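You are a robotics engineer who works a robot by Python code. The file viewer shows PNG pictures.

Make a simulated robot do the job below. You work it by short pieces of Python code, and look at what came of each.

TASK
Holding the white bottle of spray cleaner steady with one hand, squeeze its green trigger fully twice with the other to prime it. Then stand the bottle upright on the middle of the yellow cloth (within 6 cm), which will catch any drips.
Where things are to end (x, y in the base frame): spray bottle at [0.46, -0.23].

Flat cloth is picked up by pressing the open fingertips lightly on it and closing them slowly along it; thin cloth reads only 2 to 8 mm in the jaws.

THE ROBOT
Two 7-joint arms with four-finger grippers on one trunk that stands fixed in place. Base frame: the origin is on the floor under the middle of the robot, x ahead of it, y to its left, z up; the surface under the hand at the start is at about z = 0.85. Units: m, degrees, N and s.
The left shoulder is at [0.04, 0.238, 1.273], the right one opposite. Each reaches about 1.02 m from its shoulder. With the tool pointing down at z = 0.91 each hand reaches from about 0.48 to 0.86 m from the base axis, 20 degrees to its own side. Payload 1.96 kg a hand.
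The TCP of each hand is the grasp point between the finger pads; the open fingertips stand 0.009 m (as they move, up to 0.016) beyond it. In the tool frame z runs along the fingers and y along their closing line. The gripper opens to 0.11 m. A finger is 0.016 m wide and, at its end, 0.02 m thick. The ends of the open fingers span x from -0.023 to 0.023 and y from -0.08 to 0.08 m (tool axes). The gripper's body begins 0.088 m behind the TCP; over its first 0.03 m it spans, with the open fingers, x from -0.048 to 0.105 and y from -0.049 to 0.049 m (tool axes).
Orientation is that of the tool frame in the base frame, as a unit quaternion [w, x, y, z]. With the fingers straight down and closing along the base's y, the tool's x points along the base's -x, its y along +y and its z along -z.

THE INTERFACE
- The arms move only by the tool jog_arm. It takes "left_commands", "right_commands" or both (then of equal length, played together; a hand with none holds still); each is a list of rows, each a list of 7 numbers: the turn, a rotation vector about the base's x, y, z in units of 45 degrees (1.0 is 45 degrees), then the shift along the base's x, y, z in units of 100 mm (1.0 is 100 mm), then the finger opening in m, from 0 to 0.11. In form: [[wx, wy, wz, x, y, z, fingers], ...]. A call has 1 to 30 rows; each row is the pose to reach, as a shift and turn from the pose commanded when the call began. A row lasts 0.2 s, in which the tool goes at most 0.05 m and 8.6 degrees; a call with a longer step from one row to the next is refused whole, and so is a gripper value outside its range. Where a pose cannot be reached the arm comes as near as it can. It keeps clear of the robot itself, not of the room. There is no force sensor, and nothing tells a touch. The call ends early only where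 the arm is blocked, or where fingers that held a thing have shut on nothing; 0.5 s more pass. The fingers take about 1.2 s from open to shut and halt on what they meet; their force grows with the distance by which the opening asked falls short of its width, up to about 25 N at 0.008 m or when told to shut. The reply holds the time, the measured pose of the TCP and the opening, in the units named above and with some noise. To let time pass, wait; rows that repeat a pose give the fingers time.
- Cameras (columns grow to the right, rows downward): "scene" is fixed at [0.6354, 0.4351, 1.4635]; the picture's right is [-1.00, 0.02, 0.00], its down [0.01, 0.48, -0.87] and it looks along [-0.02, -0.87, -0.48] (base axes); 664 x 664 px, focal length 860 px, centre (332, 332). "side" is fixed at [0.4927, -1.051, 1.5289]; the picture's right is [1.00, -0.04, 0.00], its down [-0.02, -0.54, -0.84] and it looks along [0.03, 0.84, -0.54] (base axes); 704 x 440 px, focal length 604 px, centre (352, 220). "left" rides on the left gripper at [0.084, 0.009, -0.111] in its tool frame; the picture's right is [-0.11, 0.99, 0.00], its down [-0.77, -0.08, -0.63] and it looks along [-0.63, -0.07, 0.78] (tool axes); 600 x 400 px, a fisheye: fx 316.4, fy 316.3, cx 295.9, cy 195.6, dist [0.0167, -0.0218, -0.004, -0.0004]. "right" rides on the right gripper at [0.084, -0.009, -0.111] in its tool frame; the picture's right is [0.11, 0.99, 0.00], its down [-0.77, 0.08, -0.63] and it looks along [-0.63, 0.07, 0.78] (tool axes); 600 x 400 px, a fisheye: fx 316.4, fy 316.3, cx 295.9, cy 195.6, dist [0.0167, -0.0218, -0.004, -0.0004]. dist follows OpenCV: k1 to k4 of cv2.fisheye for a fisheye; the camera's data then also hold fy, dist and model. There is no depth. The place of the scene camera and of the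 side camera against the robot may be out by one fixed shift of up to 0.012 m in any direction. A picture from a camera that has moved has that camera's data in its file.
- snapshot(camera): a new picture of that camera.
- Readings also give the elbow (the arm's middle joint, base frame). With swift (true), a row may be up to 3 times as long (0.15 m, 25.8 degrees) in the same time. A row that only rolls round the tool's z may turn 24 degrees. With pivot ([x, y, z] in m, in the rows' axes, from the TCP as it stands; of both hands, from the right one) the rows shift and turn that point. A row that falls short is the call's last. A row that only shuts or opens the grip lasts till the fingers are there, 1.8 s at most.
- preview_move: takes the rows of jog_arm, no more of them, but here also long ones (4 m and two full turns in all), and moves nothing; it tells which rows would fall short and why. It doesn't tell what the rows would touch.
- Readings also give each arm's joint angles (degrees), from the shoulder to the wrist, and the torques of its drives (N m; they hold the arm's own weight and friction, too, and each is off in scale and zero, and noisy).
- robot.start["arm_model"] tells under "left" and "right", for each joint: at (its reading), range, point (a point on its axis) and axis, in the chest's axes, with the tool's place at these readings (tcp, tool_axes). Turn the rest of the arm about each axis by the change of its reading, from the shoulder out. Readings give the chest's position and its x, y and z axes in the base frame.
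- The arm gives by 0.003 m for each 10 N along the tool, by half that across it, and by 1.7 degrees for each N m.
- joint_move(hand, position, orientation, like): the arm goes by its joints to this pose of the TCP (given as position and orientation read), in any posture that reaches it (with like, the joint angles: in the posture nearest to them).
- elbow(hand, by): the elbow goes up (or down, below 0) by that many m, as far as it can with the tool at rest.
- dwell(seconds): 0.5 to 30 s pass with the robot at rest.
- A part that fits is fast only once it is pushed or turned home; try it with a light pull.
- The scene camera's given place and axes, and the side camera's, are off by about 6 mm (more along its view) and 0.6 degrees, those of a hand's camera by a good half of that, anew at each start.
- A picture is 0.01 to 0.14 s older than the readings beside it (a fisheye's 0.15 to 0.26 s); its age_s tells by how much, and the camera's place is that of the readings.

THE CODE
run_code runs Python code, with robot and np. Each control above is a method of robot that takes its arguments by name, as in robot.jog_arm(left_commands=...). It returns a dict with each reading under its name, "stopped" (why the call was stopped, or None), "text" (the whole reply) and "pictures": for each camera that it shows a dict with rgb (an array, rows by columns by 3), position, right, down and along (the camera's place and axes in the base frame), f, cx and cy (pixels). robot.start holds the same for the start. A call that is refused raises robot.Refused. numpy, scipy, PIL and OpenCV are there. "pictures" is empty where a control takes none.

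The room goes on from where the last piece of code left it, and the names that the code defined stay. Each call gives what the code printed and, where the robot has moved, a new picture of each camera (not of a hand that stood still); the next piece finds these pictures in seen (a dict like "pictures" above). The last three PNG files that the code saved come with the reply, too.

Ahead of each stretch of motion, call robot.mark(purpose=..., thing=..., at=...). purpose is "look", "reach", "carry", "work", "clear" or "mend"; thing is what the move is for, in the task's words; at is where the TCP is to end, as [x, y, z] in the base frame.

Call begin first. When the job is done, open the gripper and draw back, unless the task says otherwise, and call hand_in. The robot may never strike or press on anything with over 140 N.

Request:
begin()

```text
The code runs in /workdir/runs/start0.
time: 0.0
left_position: [0.4435, -0.0556, 1.1748]
left_orientation: [-0.001, 0.218, 0.976, -0.001]
left_grip_width: 0.1101
left_joint angles: [109.6, 10.8, -92.2, 109.2, -103.3, 102.8, -140.1]
left_joint torques: [31.37, -0.95, 11.3, -6.02, -0.01, 0.3, -0.17]
left_elbow: [0.4544, 0.2905, 1.4203]
right_position: [0.2666, -0.6335, 1.1572]
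right_orientation: [-0.001, -0.001, 1.0, 0.0]
right_grip_width: 0.11
right_joint angles: [92.8, 12.3, 73.4, 117.8, 33.6, 128.9, 2.1]
right_joint torques: [32.35, -1.41, -14.55, -2.13, -0.03, 0.0, -0.2]
right_elbow: [0.4647, -0.3631, 1.3047]
chest position: [-0.0005, -0.0009, 1.2728]
chest axes: [[1.0, 0.0, 0.0], [0.0, 1.0, 0.0], [0.0, 0.0, 1.0]]
at 0 s; pictures: scene, right, left, side
```

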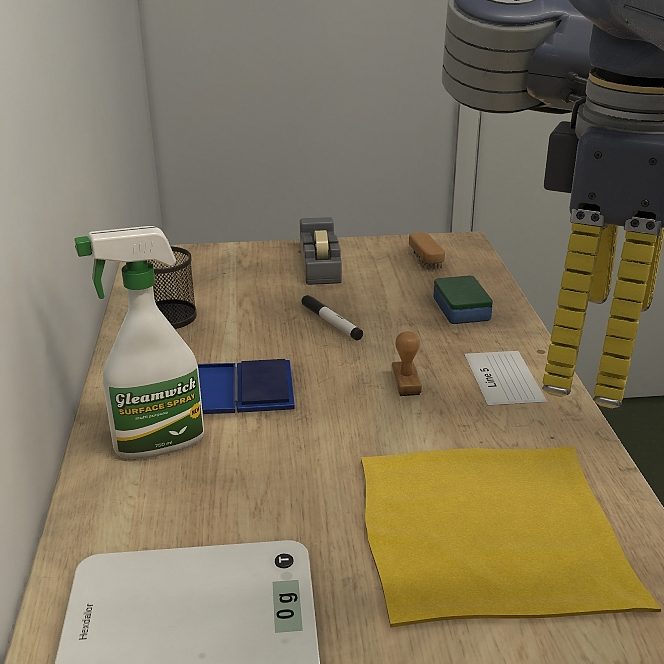

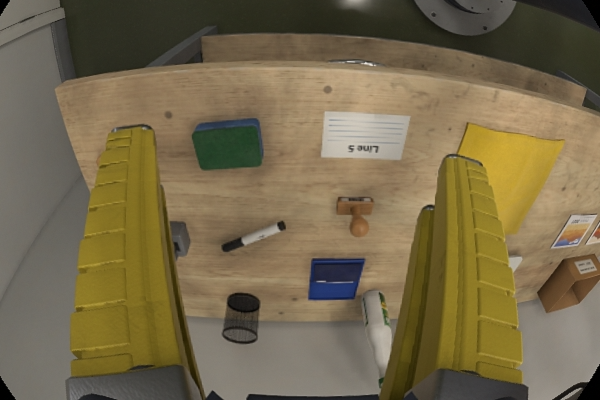

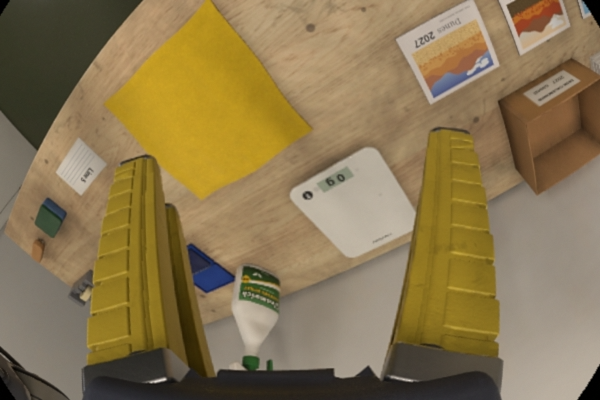

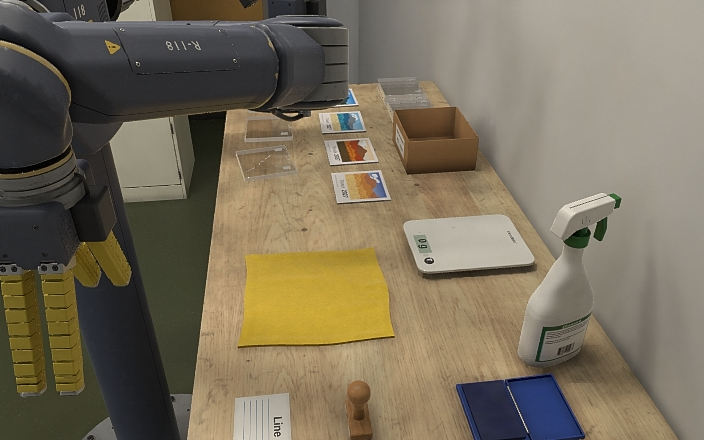

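```python
from PIL import Image
import cv2, json
S=robot.start
print(S.keys())
print(S['text'])
print(json.dumps(S['arm_model'],default=str))
P=S['pictures']
for k,v in P.items():
    print(k,{a:b for a,b in v.items() if a!='rgb'})
def crop(p,box,s,name):
    im=Image.fromarray(np.asarray(p['rgb']).astype('uint8')).crop(box)
    im=im.resize((im.width*s,im.height*s),Image.BICUBIC); im.save(name)
crop(P['scene'],(50,200,250,480),4,'a.png')
crop(P['side'],(490,170,650,380),5,'b.png')
crop(P['left'],(200,240,320,400),6,'c.png')
```

```text
dict_keys(['stopped', 'text', 'time', 'left_position', 'left_orientation', 'left_grip_width', 'left_joint angles', 'left_joint torques', 'left_elbow', 'right_position', 'right_orientation', 'right_grip_width', 'right_joint angles', 'right_joint torques', 'right_elbow', 'chest position', 'chest axes', 'pictures', 'arm_model'])
time: 0.0
left_position: [0.4435, -0.0556, 1.1748]
left_orientation: [-0.001, 0.218, 0.976, -0.001]
left_grip_width: 0.1101
left_joint angles: [109.6, 10.8, -92.2, 109.2, -103.3, 102.8, -140.1]
left_joint torques: [31.37, -0.95, 11.3, -6.02, -0.01, 0.3, -0.17]
left_elbow: [0.4544, 0.2905, 1.4203]
right_position: [0.2666, -0.6335, 1.1572]
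right_orientation: [-0.001, -0.001, 1.0, 0.0]
right_grip_width: 0.11
right_joint angles: [92.8, 12.3, 73.4, 117.8, 33.6, 128.9, 2.1]
right_joint torques: [32.35, -1.41, -14.55, -2.13, -0.03, 0.0, -0.2]
right_elbow: [0.4647, -0.3631, 1.3047]
chest position: [-0.0005, -0.0009, 1.2728]
chest axes: [[1.0, 0.0, 0.0], [0.0, 1.0, 0.0], [0.0, 0.0, 1.0]]
{"left": {"at": [109.63, 10.82, -92.18, 109.23, -103.27, 102.78, -140.09], "range": [[-66.0, 170.0], [-23.0, 147.0], [-147.0, 147.0], [2.0, 144.0], [-164.0, 164.0], [-164.0, 164.0], [-172.0, 172.0]], "point": [[0.04, 0.1611, 0.0], [0.04, 0.2383, 0.0], [0.1628, 0.2632, 0.0438], [0.4557, 0.2889, 0.1469], [0.4728, 0.1755, 0.1484], [0.4434, -0.0555, 0.129], [0.4434, -0.0555, 0.074]], "axis": [[0.0, -1.0, 0.0], [-0.3359, 0.0, 0.9419], [-0.9251, -0.1878, -0.3299], [0.3289, 0.0374, -0.9436], [0.1258, 0.9886, 0.083], [0.7863, 0.364, 0.4992], [0.0007, 0.0013, 1.0]], "slides": [false, false, false, false, false, false, false], "tcp": [0.4433, -0.0557, -0.0989], "tool_axes": [[-0.9042, 0.4271, 0.0], [0.4271, 0.9042, -0.0014], [-0.0007, -0.0013, -1.0]]}, "right": {"at": [92.84, 12.29, 73.41, 117.81, 33.59, 128.9, 2.07], "range": [[-66.0, 170.0], [-23.0, 147.0], [-147.0, 147.0], [2.0, 144.0], [-164.0, 164.0], [-164.0, 164.0], [-172.0, 172.0]], "point": [[0.04, -0.1611, 0.0], [0.04, -0.2383, 0.0], [0.1696, -0.2666, 0.0064], [0.4646, -0.3635, 0.0305], [0.4186, -0.4643, 0.0605], [0.2673, -0.6345, 0.112], [0.2673, -0.6345, 0.057]], "axis": [[0.0, -1.0, 0.0], [0.0496, 0.0, -0.9988], [0.9759, -0.2128, 0.0484], [-0.0132, -0.279, -0.9602], [-0.648, -0.7289, 0.2207], [0.0312, -0.8654, -0.5002], [0.0, 0.0, -1.0]], "slides": [false, false, false, false, false, false, false], "tcp": [0.2673, -0.6345, -0.1158], "tool_axes": [[-1.0, 0.0001, 0.0], [0.0001,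 1.0, 0.0], [0.0, 0.0, -1.0]]}}
scene {'position': array([0.6354, 0.4351, 1.4635]), 'right': array([-0.9998,  0.0197,  0.    ]), 'down': array([ 0.0096,  0.4842, -0.8749]), 'along': array([-0.0173, -0.8747, -0.4843]), 'f': 860.5, 'cx': 332.0, 'cy': 332.0, 'age_s': 0.03}
right {'position': array([ 0.1827, -0.6446,  1.2675]), 'right': array([-1.068e-01,  9.943e-01, -4.000e-04]), 'down': array([0.7716, 0.0832, 0.6306]), 'along': array([ 0.6271,  0.067 , -0.776 ]), 'f': 316.4, 'cx': 295.9, 'cy': 195.6, 'fy': 316.3, 'dist': array([ 0.0167, -0.0218, -0.004 , -0.0004]), 'model': 'fisheye', 'age_s': 0.22}
left {'position': array([ 0.37  , -0.0115,  1.2849]), 'right': array([ 0.5198,  0.8543, -0.0017]), 'down': array([ 0.664 , -0.4027,  0.63  ]), 'along': array([ 0.5375, -0.3286, -0.7766]), 'f': 316.4, 'cx': 295.9, 'cy': 195.6, 'fy': 316.3, 'dist': array([ 0.0167, -0.0218, -0.004 , -0.0004]), 'model': 'fisheye', 'age_s': 0.171}
side {'position': array([ 0.4927, -1.051 ,  1.5289]), 'right': array([ 0.9993, -0.0362,  0.    ]), 'down': array([-0.0196, -0.5419, -0.8402]), 'along': array([ 0.0304,  0.8397, -0.5422]), 'f': 604.4, 'cx': 352.0, 'cy': 220.0, 'age_s': 0.038}
at 0 s; pictures: a.png, b.png, c.png
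```

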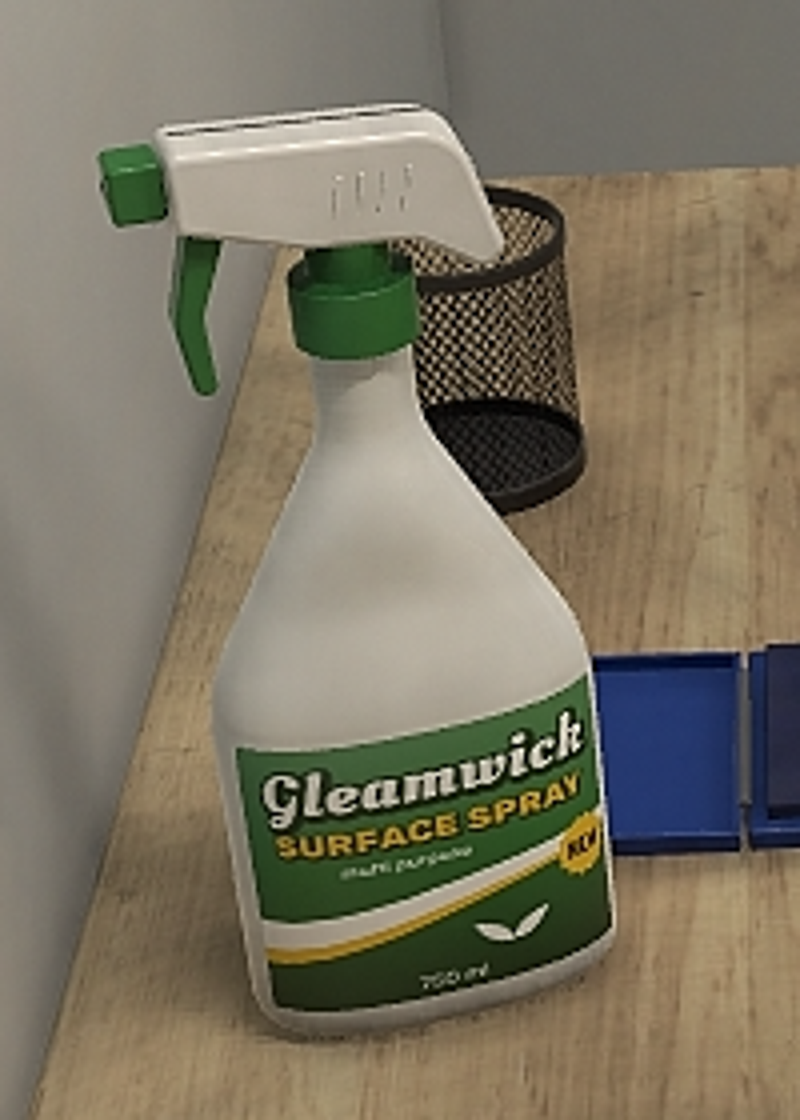

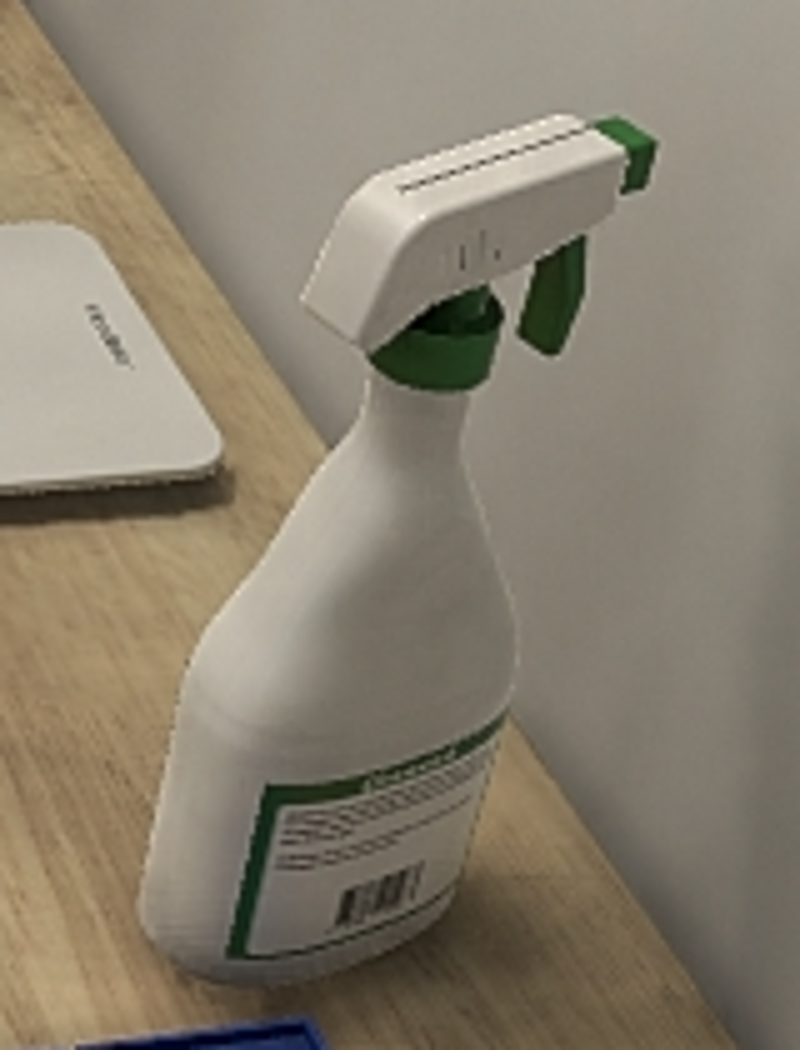

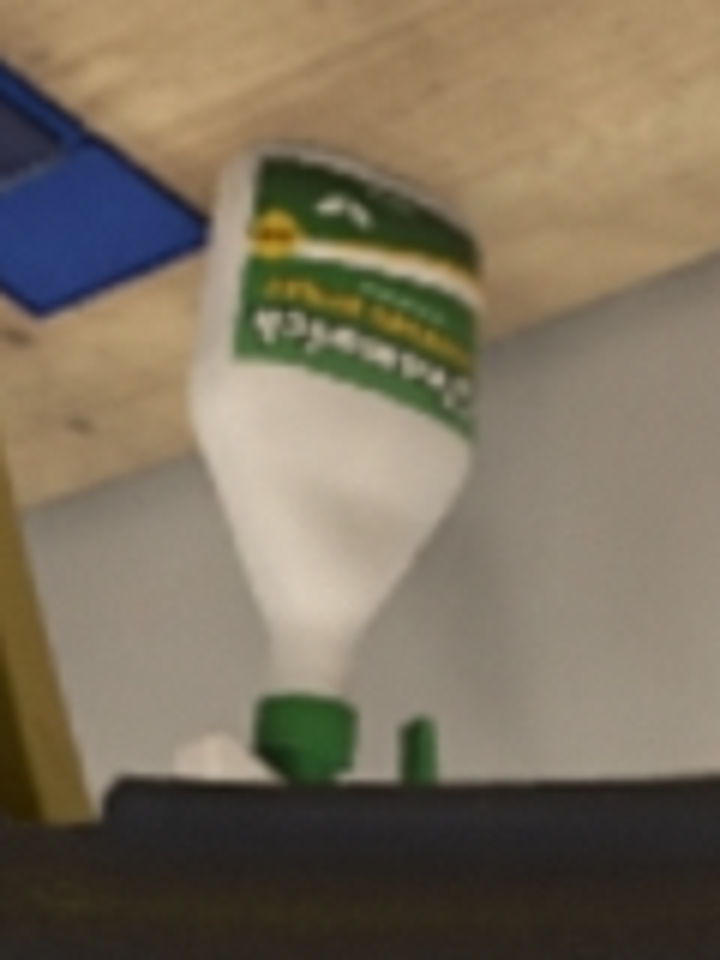

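```python
from scipy.spatial.transform import Rotation as Rot
from scipy.optimize import least_squares
np.set_printoptions(precision=4,suppress=True,linewidth=150)
def ray(p,u,v):
    if p.get('model')=='fisheye':
        K=np.array([[p['f'],0,p['cx']],[0,p['fy'],p['cy']],[0,0,1.]])
        x,y=cv2.fisheye.undistortPoints(np.array([[[u,v]]],float),K,np.array(p['dist'],float))[0,0]
    else:
        x=(u-p['cx'])/p['f']; y=(v-p['cy'])/p['f']
    d=np.array(p['right'])*x+np.array(p['down'])*y+np.array(p['along'])
    return np.array(p['position']),d/np.linalg.norm(d)
def proj(p,X):
    X=np.atleast_2d(X)-np.array(p['position'])
    c=np.stack([X@np.array(p['right']),X@np.array(p['down']),X@np.array(p['along'])],1)
    if p.get('model')=='fisheye':
        r=np.hypot(c[:,0],c[:,1]); th=np.arctan2(r,c[:,2]); k=p['dist']
        td=th*(1+k[0]*th**2+k[1]*th**4+k[2]*th**6+k[3]*th**8)
        return np.stack([p['cx']+p['f']*td*c[:,0]/r,p['cy']+p['fy']*td*c[:,1]/r],1)
    return np.stack([p['cx']+p['f']*c[:,0]/c[:,2],p['cy']+p['f']*c[:,1]/c[:,2]],1)
def tri(*obs):
    A=np.zeros((3,3));b=np.zeros(3);R=[]
    for p,u,v in obs:
        o,d=ray(p,u,v);M=np.eye(3)-np.outer(d,d);A+=M;b+=M@o;R.append((M,o))
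    X=np.linalg.solve(A,b)
    return X,np.array([np.linalg.norm(M@(X-o)) for M,o in R])
def onz(p,u,v,z):
    o,d=ray(p,u,v);return o+d*(z-o[2])/d[2]
sc,sd,L,R_=P['scene'],P['side'],P['left'],P['right']
A=lambda u,v:(sc,50+u/4,200+v/4)
B=lambda u,v:(sd,490+u/5,170+v/5)
C=lambda u,v:(L,200+u/6,240+v/6)
print('trigger tip',tri(A(206,392),B(540,350),C(418,718)))
print('nozzle top',tri(A(130,150),B(625,131)))
print('seam front',tri(A(162,133),B(590,127)))
print('seam back',tri(A(420,108),B(398,191)))
print('collar',tri(A(353,305),B(435,335),C(305,735)))
print('tail',tri(A(492,255),B(328,325),C(200,740)))
for n,o in dict(c1=[(sc,362,457),(sd,396,337),(L,203,198)],c2=[(sc,576,447),(sd,238,346),(L,105,104)],c3=[(sc,660,608),(sd,246,255),(L,209,-2)],c4=[(sc,391,625),(sd,374,248),(L,312,129)]).items():
    print(n,tri(*o),tri(*o[:2]))
print('stamp',tri((sc,407,343),(sd,359,391),(R_,359,227)))
print('bottle front label bottom', onz(*A(275,1010),0.858),onz(*A(610,940),0.858))
print('bottle back label bottom', onz(*B(228,955),0.858),onz(*B(458,885),0.858))
print('table edge',onz(sc,10,664,.85),onz(sc,120,270,.85),onz(sd,690,440,.85),onz(sd,435,82,.85),onz(sd,187,440,.85),onz(sd,226,112,.85))
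```

```text
trigger tip (array([ 0.8602, -0.3736,  1.0527]), array([0.0057, 0.0023, 0.0044]))
nozzle top (array([ 0.8682, -0.3752,  1.1241]), array([0.0037, 0.0037]))
seam front (array([ 0.8589, -0.3766,  1.1272]), array([0.0051, 0.0051]))
seam back (array([ 0.799 , -0.4025,  1.1239]), array([0.0044, 0.0044]))
collar (array([ 0.8222, -0.3894,  1.0697]), array([0.0061, 0.0028, 0.0045]))
tail (array([ 0.7869, -0.4005,  1.0809]), array([0.0041, 0.0023, 0.003 ]))
c1 (array([ 0.5867, -0.3493,  0.8565]), array([0.0082, 0.0025, 0.0082])) (array([ 0.5861, -0.3571,  0.8609]), array([0.0007, 0.0007]))
c2 (array([ 0.341 , -0.3626,  0.8592]), array([0.0075, 0.0025, 0.0073])) (array([ 0.3391, -0.3682,  0.8624]), array([0.0029, 0.0029]))
c3 (array([ 0.3261, -0.122 ,  0.8585]), array([0.0047, 0.0027, 0.0047])) (array([ 0.3253, -0.1267,  0.8594]), array([0.0019, 0.0019]))
c4 (array([ 0.5698, -0.1087,  0.8573]), array([0.0043, 0.0017, 0.0041])) (array([ 0.5701, -0.1128,  0.8584]), array([0.0014, 0.0014]))
stamp (array([ 0.5201, -0.5118,  0.919 ]), array([0.003 , 0.0024, 0.0039]))
bottle front label bottom [ 0.8667 -0.3749  0.858 ] [ 0.7735 -0.4075  0.858 ]
bottle back label bottom [ 0.7921 -0.4127  0.858 ] [ 0.8716 -0.3863  0.858 ]
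table edge [ 0.9045 -0.0839  0.85  ] [ 0.9679 -0.8966  0.85  ] [ 0.9587 -0.5529  0.85  ] [0.8262 0.8062 0.85  ] [ 0.2929 -0.5288  0.85  ] [0.1907 0.5838 0.85  ]
at 0 s; pictures: none, as the robot has not moved
```

```python
def snap(cam,n=4):
    ims=[];ps=[]
    for i in range(n):
        r=robot.snapshot(camera=cam);p=r['pictures'][cam];ims.append(np.asarray(p['rgb']).astype(float));ps.append(p)
    p=dict(p);p['rgb']=np.mean(ims,0).round().astype('uint8')
    for k in ('position','right','down','along'): p[k]=np.mean([q[k] for q in ps],0)
    return p
P0={c:snap(c,6) for c in ('scene','side','left','right')}
from PIL import ImageDraw
def gcrop(p,box,s,name,step=10,pts=None,lines=None):
    im=Image.fromarray(np.asarray(p['rgb']).astype('uint8')).crop(box)
    im=im.resize((im.width*s,im.height*s),Image.LANCZOS);d=ImageDraw.Draw(im,'RGBA')
    f=lambda u,v:((u-box[0]+.5)*s,(v-box[1]+.5)*s)
    if step:
        for u in range((box[0]//step+1)*step,box[2],step):
            d.line([f(u,box[1]),f(u,box[3])],fill=(0,255,255,60));d.text((f(u,0)[0]+1,0),str(u),fill=(255,0,0,255))
        for v in range((box[1]//step+1)*step,box[3],step):
            d.line([f(box[0],v),f(box[2],v)],fill=(0,255,255,60));d.text((0,f(0,v)[1]),str(v),fill=(255,0,0,255))
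    if pts is not None:
        for u,v in proj(p,pts):
            x,y=f(u,v);d.ellipse([x-2,y-2,x+2,y+2],fill=(255,0,255,255))
    for l in lines or []:
        d.line([f(*q) for q in proj(p,l)],fill=(255,0,0,200))
    im.save(name)
for c in ('left','right'): print(P0[c]['position'],P0[c]['along'])
gcrop(P0['right'],(180,70,440,400),4,'a.png',20)
gcrop(P0['scene'],(180,260,580,470),3,'b.png',20)
gcrop(P0['side'],(220,160,600,440),3,'c.png',20)
```

```text
[ 0.37   -0.0115  1.2849] [ 0.5375 -0.3286 -0.7766]
[ 0.1827 -0.6446  1.2675] [ 0.6271  0.067  -0.776 ]
at 0 s; pictures: a.png, b.png, c.png
```

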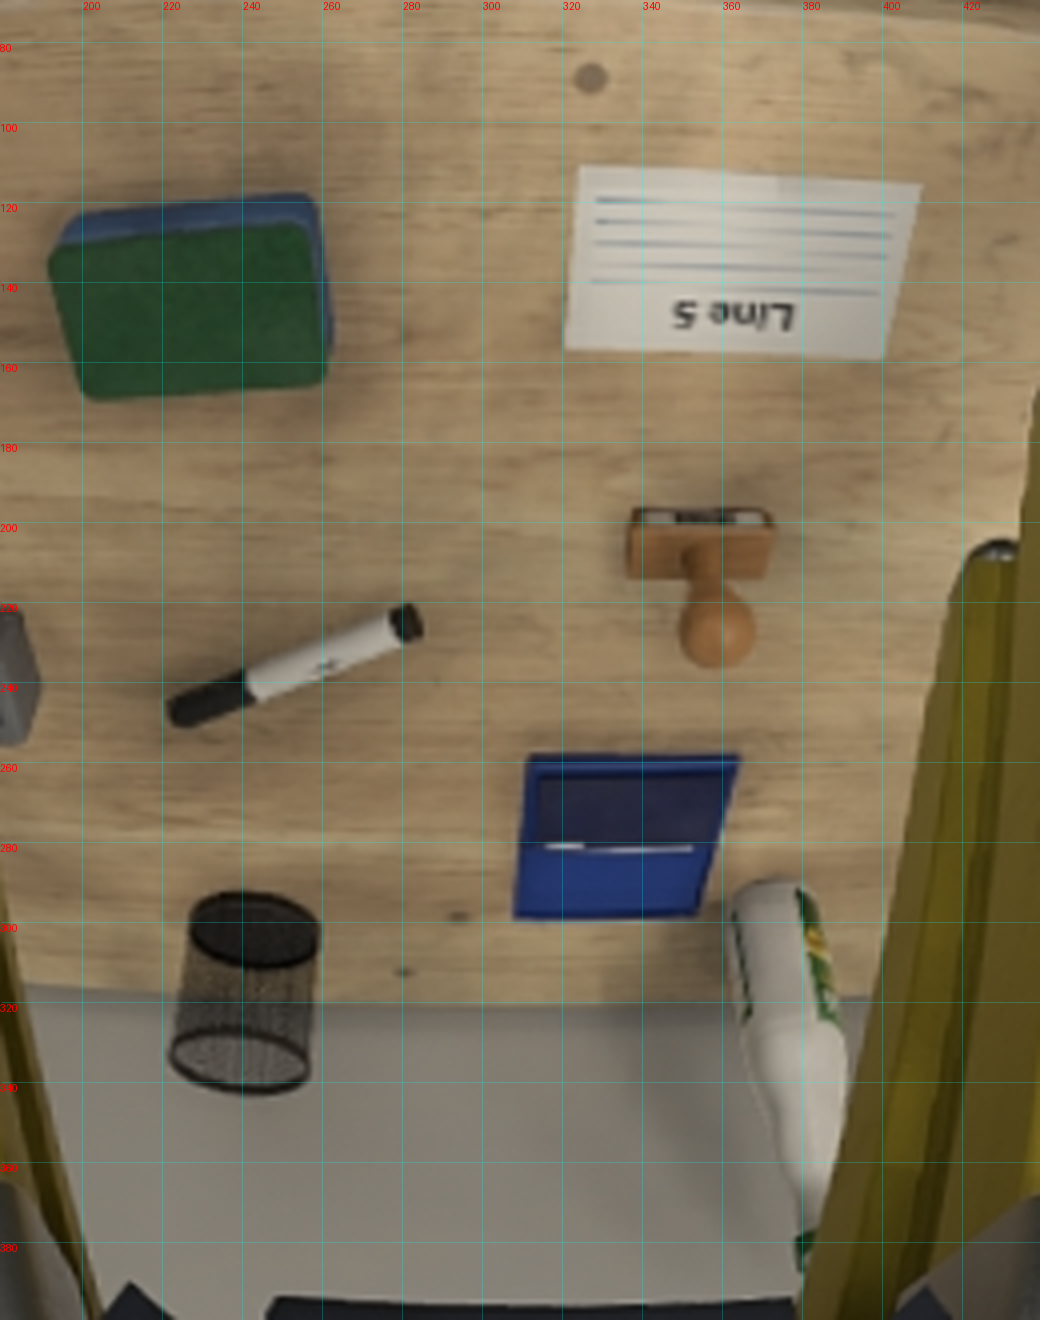

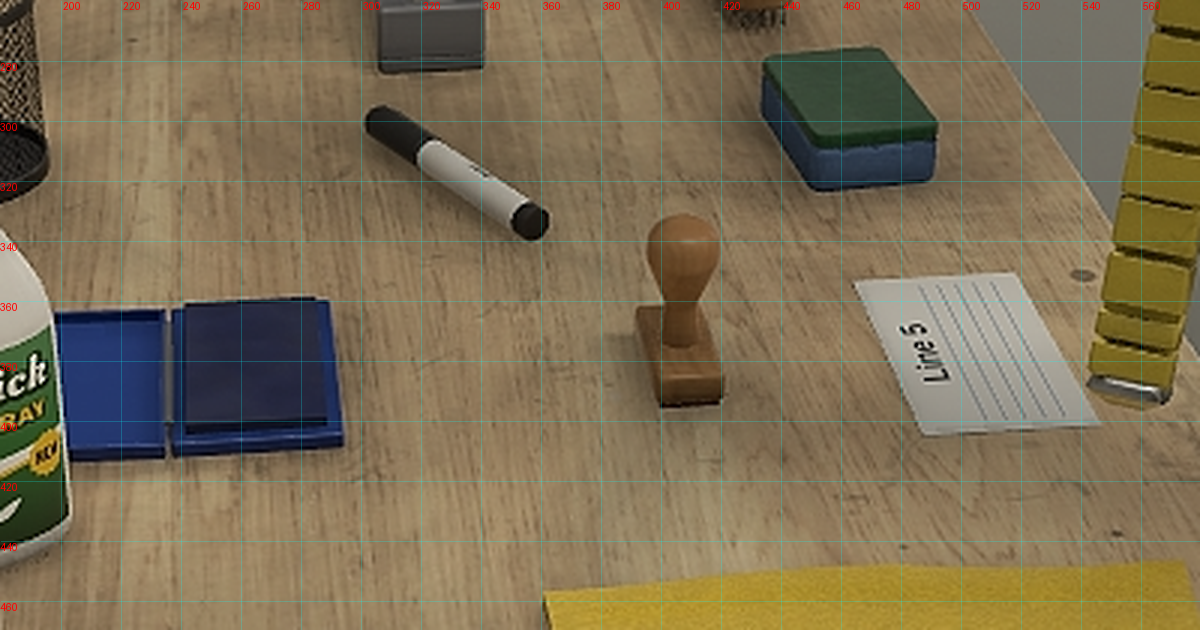

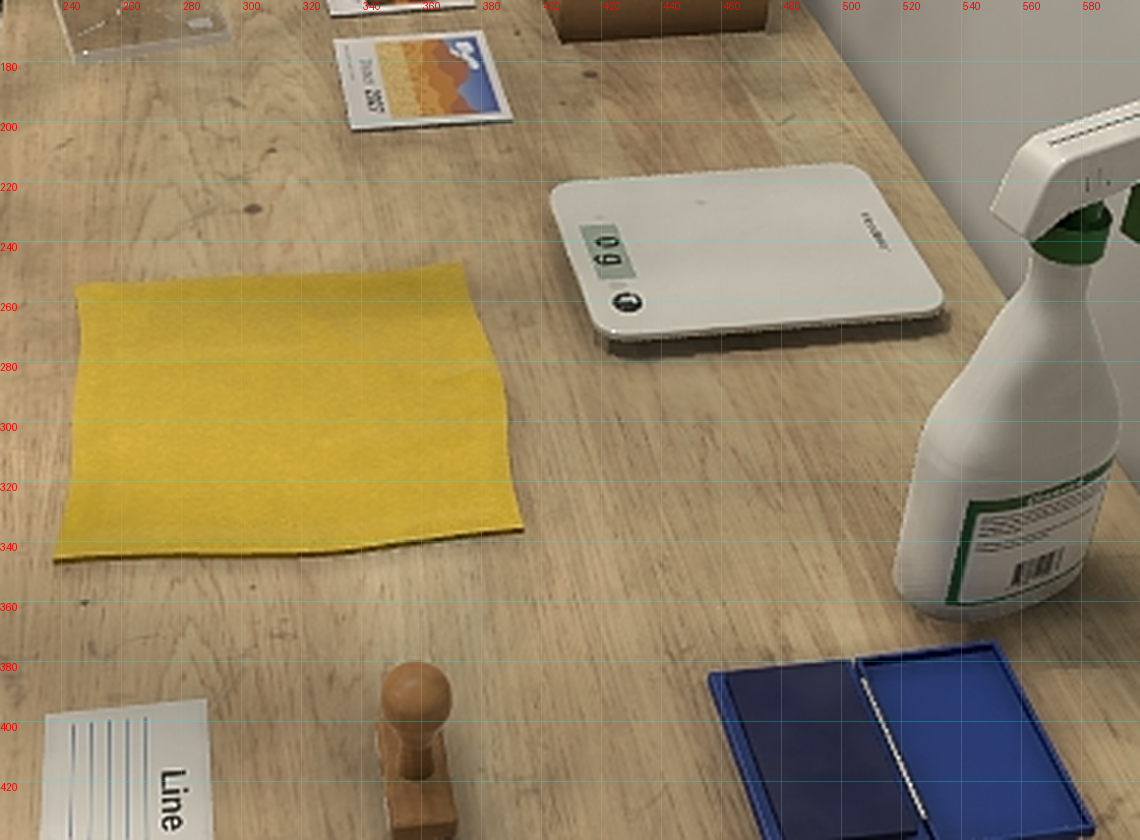

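```python
gcrop(P0['left'],(40,0,380,310),3,'a.png',20)
gcrop(P0['scene'],(260,430,664,664),3,'b.png',20)
gcrop(P0['right'],(440,100,600,320),5,'c.png',20)
```

```text
at 0 s; pictures: a.png, b.png, c.png
```

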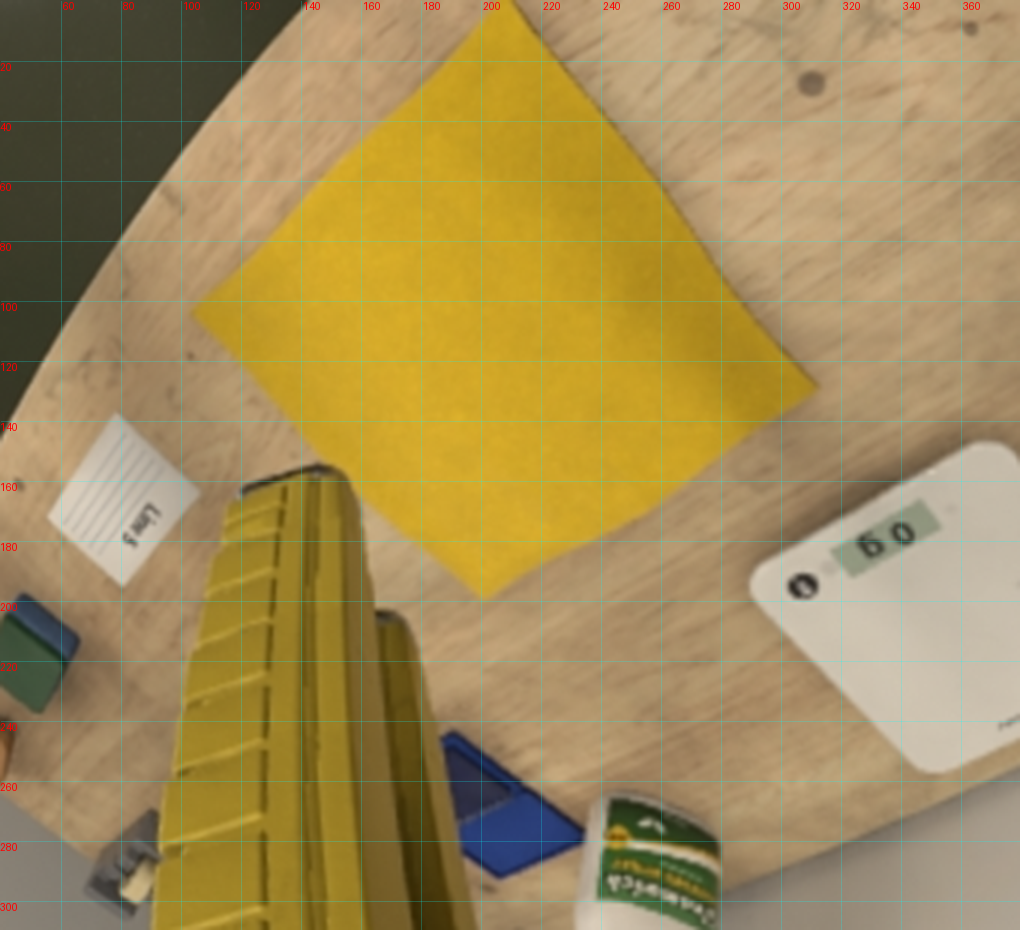

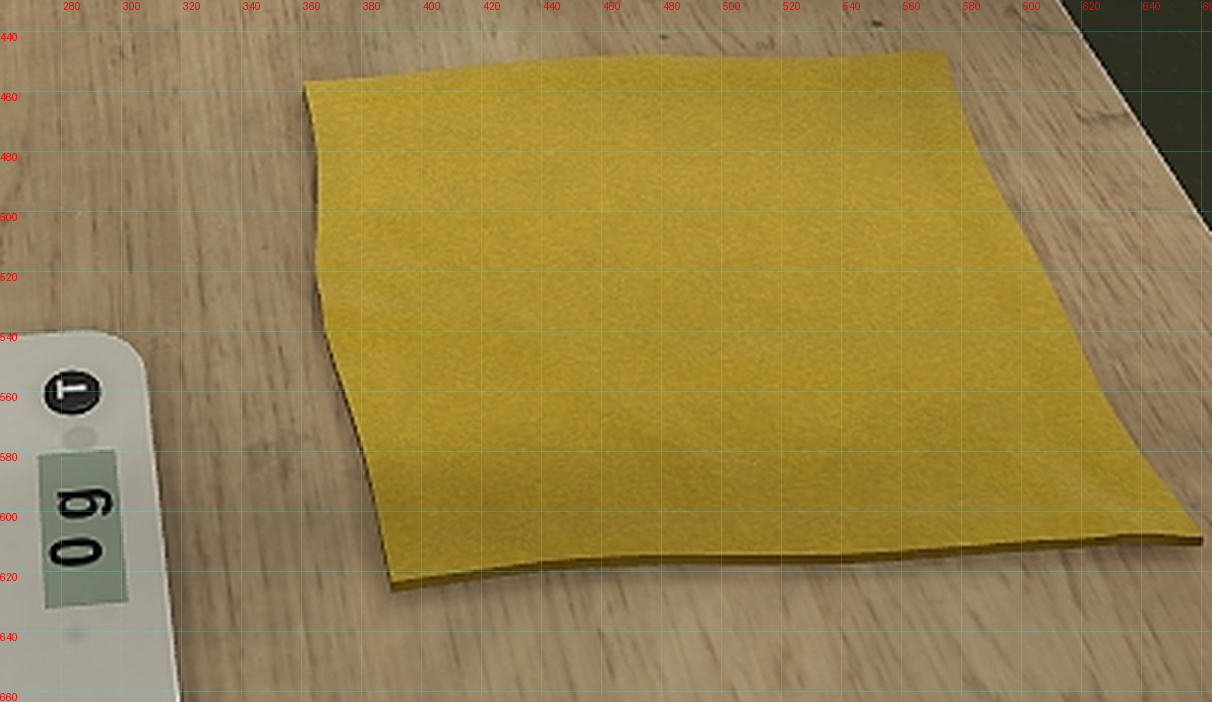

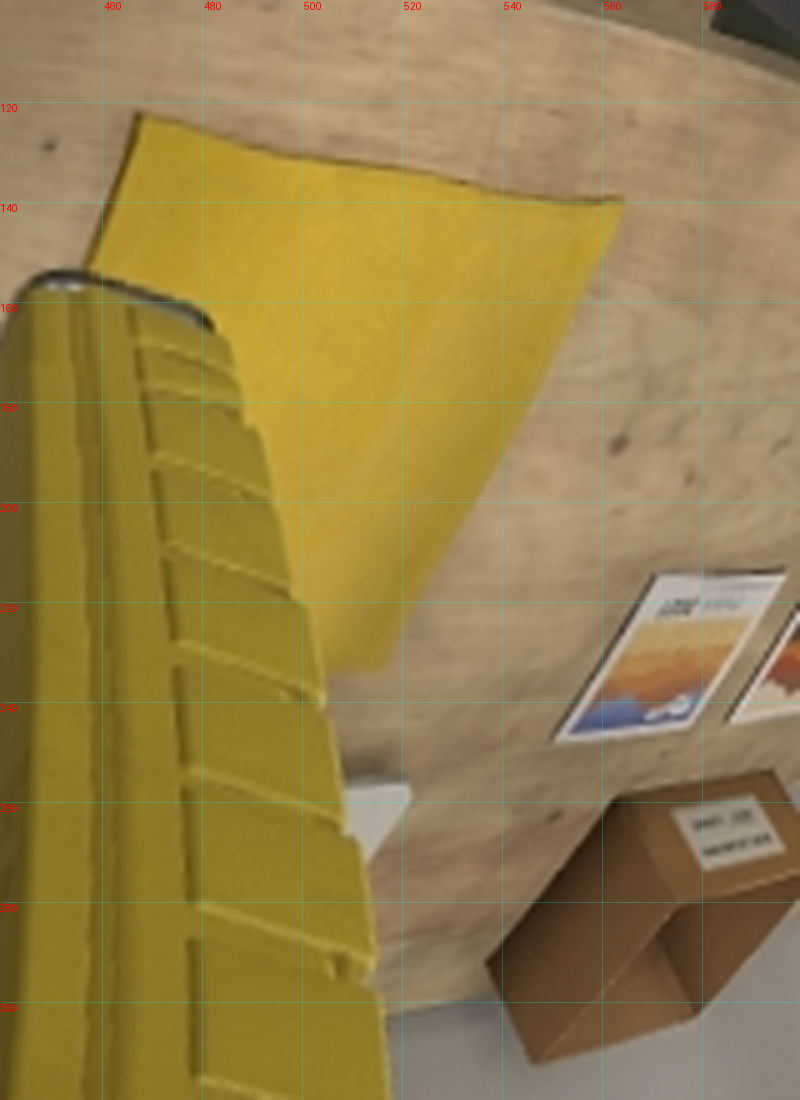

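```python
gcrop(P0['scene'],(66,216,196,346),8,'a.png',10)
gcrop(P0['side'],(536,184,632,290),10,'b.png',10)
gcrop(P0['left'],(380,0,600,200),4,'c.png',20)
```

```text
at 0 s; pictures: a.png, b.png, c.png
```

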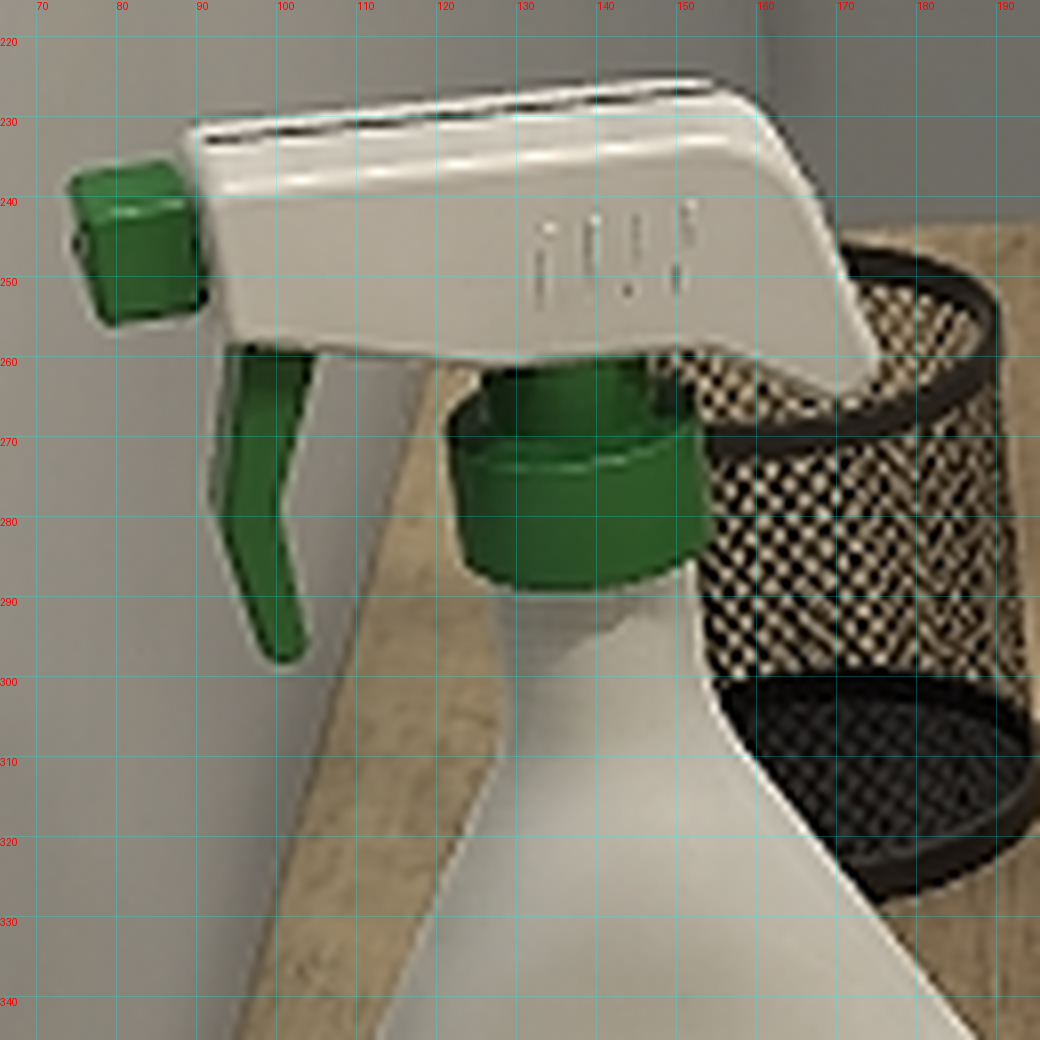

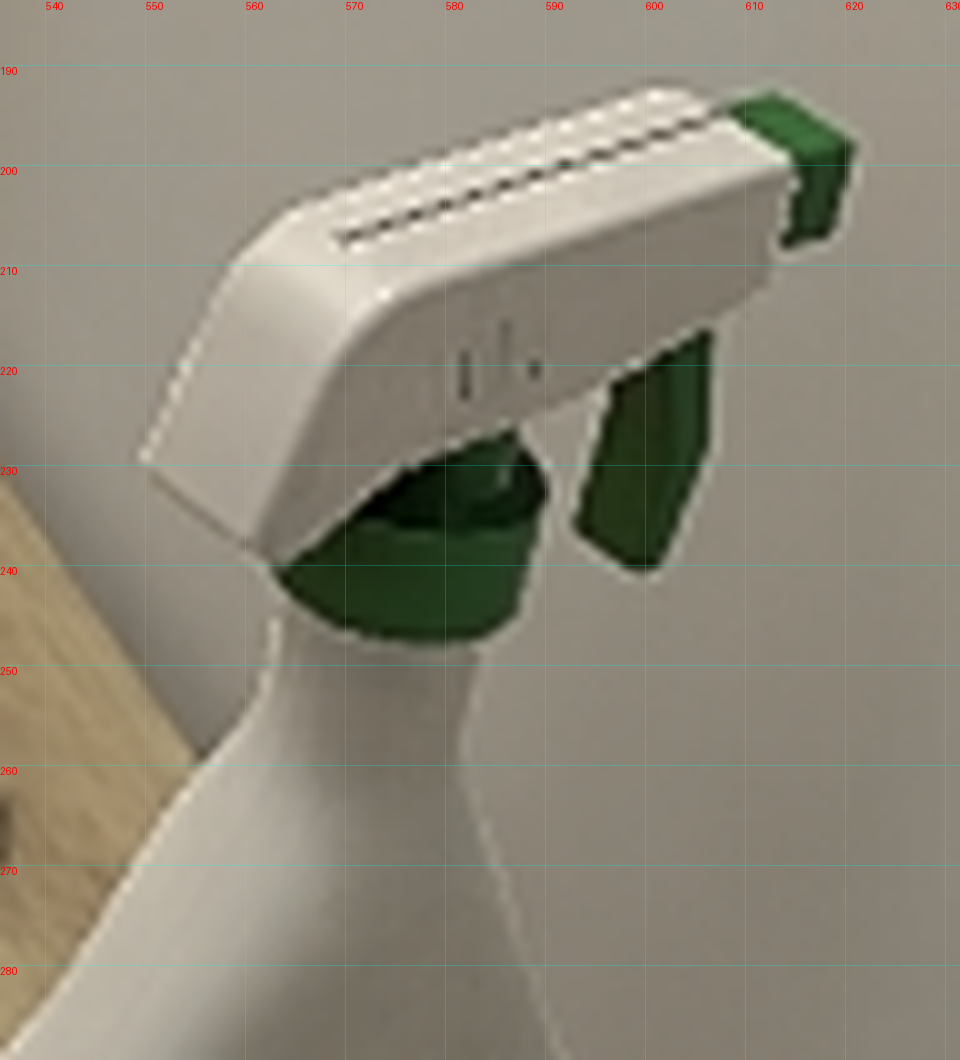

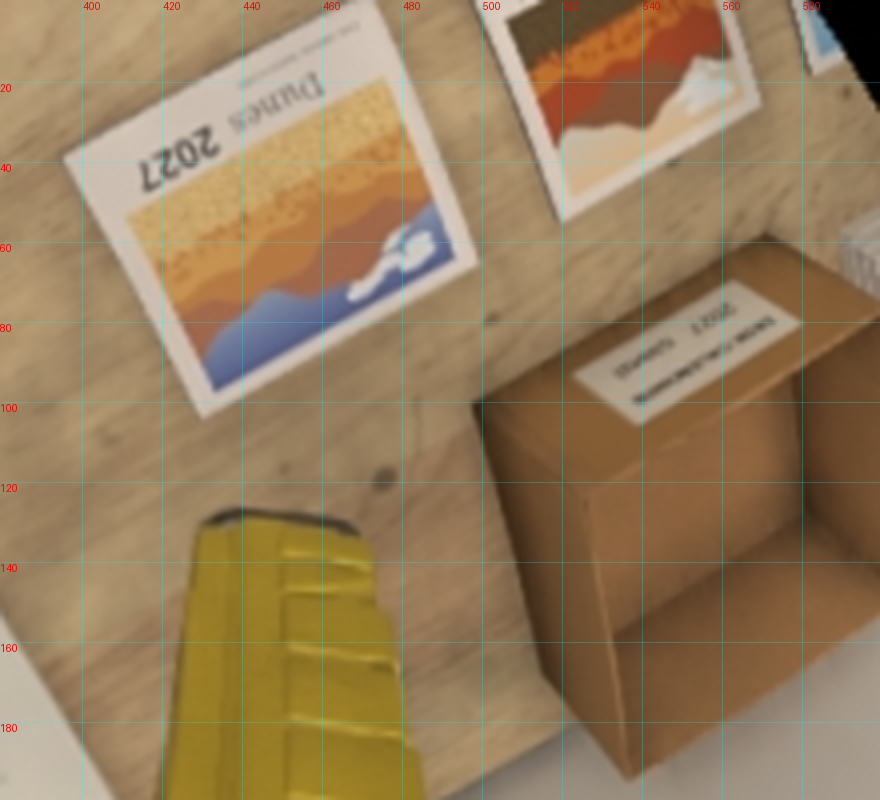

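```python
def mk(cam,x0,y0,s): return lambda x,y:(cam,x0+x/s-.5,y0+y/s-.5)
r1=mk('right',180,70,4); s1=mk('scene',180,260,3); d1=mk('side',220,160,3)
l1=mk('left',40,0,3); s2=mk('scene',260,430,3); r2=mk('right',440,100,5)
s3=mk('scene',66,216,8); d3=mk('side',536,184,10); l2=mk('left',380,0,4); l3=mk('left',200,240,6)
F={ # name: (on table?, obs)
'card1':(0.0005,[r1(581,165),s1(1015,272),l1(47,517)]),
'card2':(0.0005,[r1(923,184),s1(1100,424),l1(116,412),d1(45,715)]),
'card3':(0.0005,[r1(884,360),s1(923,435),l1(202,493),d1(207,699)]),
'card4':(0.0005,[r1(564,348),s1(853,282),l1(123,587)]),
'knot1':(0,[r1(591,78),s1(1082,275),l1(17,485)]),
'knot2':(0,[r2(49,146),s1(1117,534),l1(190,356),d1(84,603)]),
'knot3':(0,[r2(619,443),l1(811,83),d1(253,209)]),
'knot4':(0,[r2(690,478),l1(970,29),d1(271,150)]),
'knot5':(0,[r2(555,817),l2(384,478),d1(590,74)]),
'cl1':(None,[s2(304,81),l1(485,601),d1(523,528)]),
'cl2':(None,[s2(945,50),l1(190,313),d1(54,559),r2(139,114)]),
'cl3':(None,[s2(1203,537),d1(75,286),r2(626,200)]),
'cl4':(None,[s2(391,582),l1(818,386),d1(462,262),r2(384,669)]),
'T':(None,[s2(72,392),l1(802,586),d1(627,301)]),
'disp1':(None,[s2(37,456),l1(852,578),d1(636,277)]),
'disp2':(None,[s2(128,601),l1(923,498),d1(580,226)]),
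'stamp':(None,[r1(717,631),s1(683,248),d1(417,696)]),
'cal1':(None,[l2(63,158),d1(351,129),r2(652,574)]),
'cal2':(None,[l2(203,418),d1(513,119),r2(554,743)]),
'cal3':(None,[l2(479,262),d1(482,31),r2(692,729)]),
'pad1':(None,[r1(741,757),s1(343,435),d1(709,675),l1(452,733)]),
'pad2':(None,[r1(697,917),d1(996,643),l1(590,838)]),
'seamF':(None,[s3(204,141),d3(722,113)]),
'seamB':(None,[s3(712,88),d3(336,242)]),
'trig':(None,[s3(281,642),d3(617,545),l3(418,720)]),
'colB':(None,[s3(589,549),d3(398,592),l3(305,712)]),
}
cams=['scene','side','left','right']
def adj(p,x):
    q=dict(p);Rm=Rot.from_rotvec(x[3:6]).as_matrix()
    q['position']=np.array(p['position'])+x[:3]
    for k in('right','down','along'):q[k]=Rm@np.array(p[k])
    return q
names=list(F)
X0=np.array([tri(*[(P0[c],u,v) for c,u,v in F[n][1]])[0] for n in names])
def res(x,show=False):
    cs={c:adj(P0[c],x[6*i:6*i+6]) for i,c in enumerate(cams)}
    sh=x[24:27];zt=x[27];X=x[28:].reshape(-1,3);r=[]
    for i,c in enumerate(cams):
        if i<2: r+=list((x[6*i:6*i+3]-sh)/0.005)+list(x[6*i+3:6*i+6]/np.radians(.45))
        else: r+=list(x[6*i:6*i+3]/0.0025)+list(x[6*i+3:6*i+6]/np.radians(.27))
    r+=list(sh/0.006)
    for n,Xi in zip(names,X):
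        e=[]
        for c,u,v in F[n][1]: e+=list((proj(cs[c],Xi)[0]-[u,v])/0.5)
        if F[n][0] is not None: e.append((Xi[2]-zt-F[n][0])/0.0004)
        if show: print(n,Xi,np.round(e,1))
        r+=e
    return np.array(r)
sol=least_squares(res,np.r_[np.zeros(27),.85,X0.ravel()],loss='soft_l1',x_scale=0.01)
res(sol.x,True);print(sol.x[:24].reshape(4,6),sol.x[24:28])
cov=np.linalg.inv(sol.jac.T@sol.jac);print(np.sqrt(np.diag(cov))[[27,-3,-2,-1]])
CAL={c:sol.x[6*i:6*i+6] for i,c in enumerate(cams)}
Q0={c:adj(P0[c],CAL[c]) for c in cams}; ZT=sol.x[27]; XF=dict(zip(names,sol.x[28:].reshape(-1,3)))
```

```text
card1 [ 0.3577 -0.586   0.8536] [-0.3 -0.2 -0.1  0.8 -0.   0.1  0.4]
card2 [ 0.3474 -0.46    0.8537] [-1.2  0.1  0.7  0.7 -0.  -0.4  0.6  0.1  0.6]
card3 [ 0.4232 -0.4536  0.8537] [-0.8 -1.  -0.3  0.6 -0.1 -0.4  0.3 -0.3  0.7]
card4 [ 0.4335 -0.5806  0.8534] [ 0.4 -0.6 -0.5 -0.4  0.  -0.  -0. ]
knot1 [ 0.3258 -0.5868  0.8527] [ 0.2  0.6  1.  -1.3  0.4  0.3 -0.6]
knot2 [ 0.3579 -0.3864  0.8524] [ 0.2  0.   0.3 -1.1 -0.1  0.3  0.3 -0.8 -1.3]
knot3 [ 0.4349 -0.0306  0.8529] [ 0.1  0.4 -0.1 -0.1 -0.1  0.1 -0.1]
knot4 [0.4466 0.0437 0.853 ] [ 0.   0.2 -0.1 -0.4  0.6  0.4  0.1]
knot5 [0.6861 0.1423 0.8529] [ 1.  -0.4 -0.   0.5 -0.   0.1 -0.1]
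cl1 [ 0.5852 -0.3479  0.8567] [-0.1  0.2 -0.7 -0.2  0.3 -0.2]
cl2 [ 0.3396 -0.361   0.8576] [-1.7  0.  -0.6 -0.8 -0.8  0.5  0.9  0.5]
cl3 [ 0.3242 -0.1179  0.8568] [-0.2  0.1 -1.1 -0.4 -0.3  0.2]
cl4 [ 0.5699 -0.1051  0.8571] [ 0.5  0.1  0.8  2.3 -0.7  0.3 -0.8  0.1]
T [ 0.6662 -0.171   0.8711] [ 0.3 -0.2  0.9  0.   0.3  0.5]
disp1 [ 0.6761 -0.1448  0.8702] [ 0.3 -0.1  0.3 -0.1  0.5  0.1]
disp2 [ 0.6475 -0.0871  0.8709] [-0.3  0.2 -0.5  0.2 -0.6 -0.4]
stamp [ 0.5202 -0.5093  0.9132] [ 0.6 -0.2 -0.4 -0.3 -0.2  0.3]
cal1 [0.5038 0.0646 0.8555] [-0.2 -0.3  0.6  0.8  2.2  0.7]
cal2 [0.621  0.0748 0.8559] [-0.1 -0.2  0.1 -0.4 -0.4 -0.1]
cal3 [0.6094 0.2091 0.8571] [ 0.   0.2 -0.  -0.5 -0.4 -0.8]
pad1 [ 0.6636 -0.4535  0.8573] [-0.3  1.1  0.2  0.6 -0.5  0.2 -0.   0.8]
pad2 [ 0.8069 -0.4421  0.8599] [ 0.  -0.9 -0.1 -0.   0.2  1. ]
seamF [ 0.8588 -0.3733  1.1219] [ 0.4  0.3  0.6 -0.4]
seamB [ 0.7992 -0.3975  1.1185] [ 0.6  0.3  0.9 -0.4]
trig [ 0.8592 -0.3732  1.0517] [-0.6 -0.3 -0.8  0.3 -0.1 -0.1]
colB [ 0.8214 -0.39    1.0569] [-0.6 -0.8 -0.5  0.1  0.1 -2.6]
[[-0.0088  0.0008 -0.0078  0.0027 -0.005   0.0048]
 [-0.0022 -0.0004  0.0001  0.0017  0.0035 -0.0073]
 [-0.0008  0.0002  0.0027 -0.     -0.0008 -0.0027]
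 [ 0.0015 -0.0003 -0.0018  0.001   0.0044 -0.0041]] [-0.0037  0.0002 -0.0023  0.853 ]
[0.0034 0.0032 0.0028 0.0034]
at 0 s; pictures: none, as the robot has not moved
```

```python
def Rz(a): return Rot.from_euler('z',a,degrees=True).as_matrix()
B0=np.array([0.8214,-0.3885,ZT]);H0=22.0
def onplane(ob,lat,Q=Q0,B=B0,Rb=Rz(H0)):
    o,d=ray(Q[ob[0]],ob[1],ob[2]);o=Rb.T@(o-B);d=Rb.T@d
    return o+d*(lat-o[1])/d[1]
for n,ob,lat in [('trig top front',s3(243,348),.007),('trig top back',s3(316,352),.007),('knee front',s3(228,525),.007),('knee back',s3(280,515),.007),('tip bottom',s3(286,665),.007),('tip back',s3(308,640),.007),('tip front',s3(263,650),.007),
 ('head front bottom',s3(232,343),.014),('head bottom',s3(490,368),.014),('head bottom2',s3(710,347),.014),('tail bottom',s3(848,400),.014),('tail back',s3(880,360),.014),
 ('neck back bottom',s3(715,700),0),('neck front bottom',s3(503,745),0),('sh back',s3(980,1040),0),('sh front',s3(375,1040),0),('collar top front',s3(447,425),0),('collar top back',s3(697,410),0),('collar bot front',s3(464,560),0),('collar bot back',s3(714,535),0),
 ('tail bottom side',d3(270,570),-.014),('tail bottom side L',d3(140,462),.014),('tip side',d3(645,575),-.007),('tip side L',d3(575,530),.007),('knee side',d3(712,440),-.007)]:
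    print(n,onplane(ob,lat)*1000)
def ring(z,a,b,n=2.0,x0=0):
    t=np.linspace(0,2*np.pi,61)
    return np.stack([x0+a*np.sign(np.cos(t))*np.abs(np.cos(t))**(2/n),b*np.sign(np.sin(t))*np.abs(np.sin(t))**(2/n),z+0*t],1)
W=[ring(0.006,.053,.028,2.6),ring(.06,.053,.028,2.6),ring(.108,.053,.028,2.6),ring(.18,.0135,.0135),ring(.204,.0165,.0165),ring(.222,.0165,.0165)]
def wl(W,B,Rb): return [w@Rb.T+B for w in W]
gcrop(Q0['scene'],(60,210,230,470),4,'a.png',0,lines=wl(W,B0,Rz(H0)))
gcrop(Q0['side'],(500,180,640,380),5,'b.png',0,lines=wl(W,B0,Rz(H0)))
gcrop(Q0['right'],(340,275,420,400),8,'c.png',0,lines=wl(W,B0,Rz(H0)))
```

```text
trig top front [ 40.3394   7.     243.4427]
trig top back [ 31.4532   7.     241.2884]
knee front [ 45.5039   7.     219.5349]
knee back [ 38.8879   7.     219.6921]
tip bottom [ 40.9643   7.     198.4821]
tip back [ 37.7368   7.     201.4739]
tip front [ 43.5519   7.     201.1848]
head front bottom [ 42.3202  14.     247.382 ]
head bottom [ 11.0413  14.     238.2779]
head bottom2 [-17.1253  14.     236.1544]
tail bottom [-34.2348  14.     225.4906]
tail back [-38.9654  14.     230.3711]
neck back bottom [-14.8249   0.     178.6795]
neck front bottom [ 13.874   -0.     177.7767]
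sh back [-46.1003   0.     118.4994]
sh front [ 36.0466   0.     137.3089]
collar top front [ 15.4806  -0.     225.1159]
collar top back [-16.9465   0.     221.2989]
collar bot front [ 15.6625   0.     205.6087]
collar bot back [-17.2621   0.     202.9212]
tail bottom side [-38.4586 -14.     226.6871]
tail bottom side L [-36.2104  14.     226.0368]
tip side [ 39.7772  -7.     198.7499]
tip side L [ 40.6938   7.     197.3403]
knee side [ 45.8223  -7.     219.4301]
at 0 s; pictures: a.png, b.png, c.png
```

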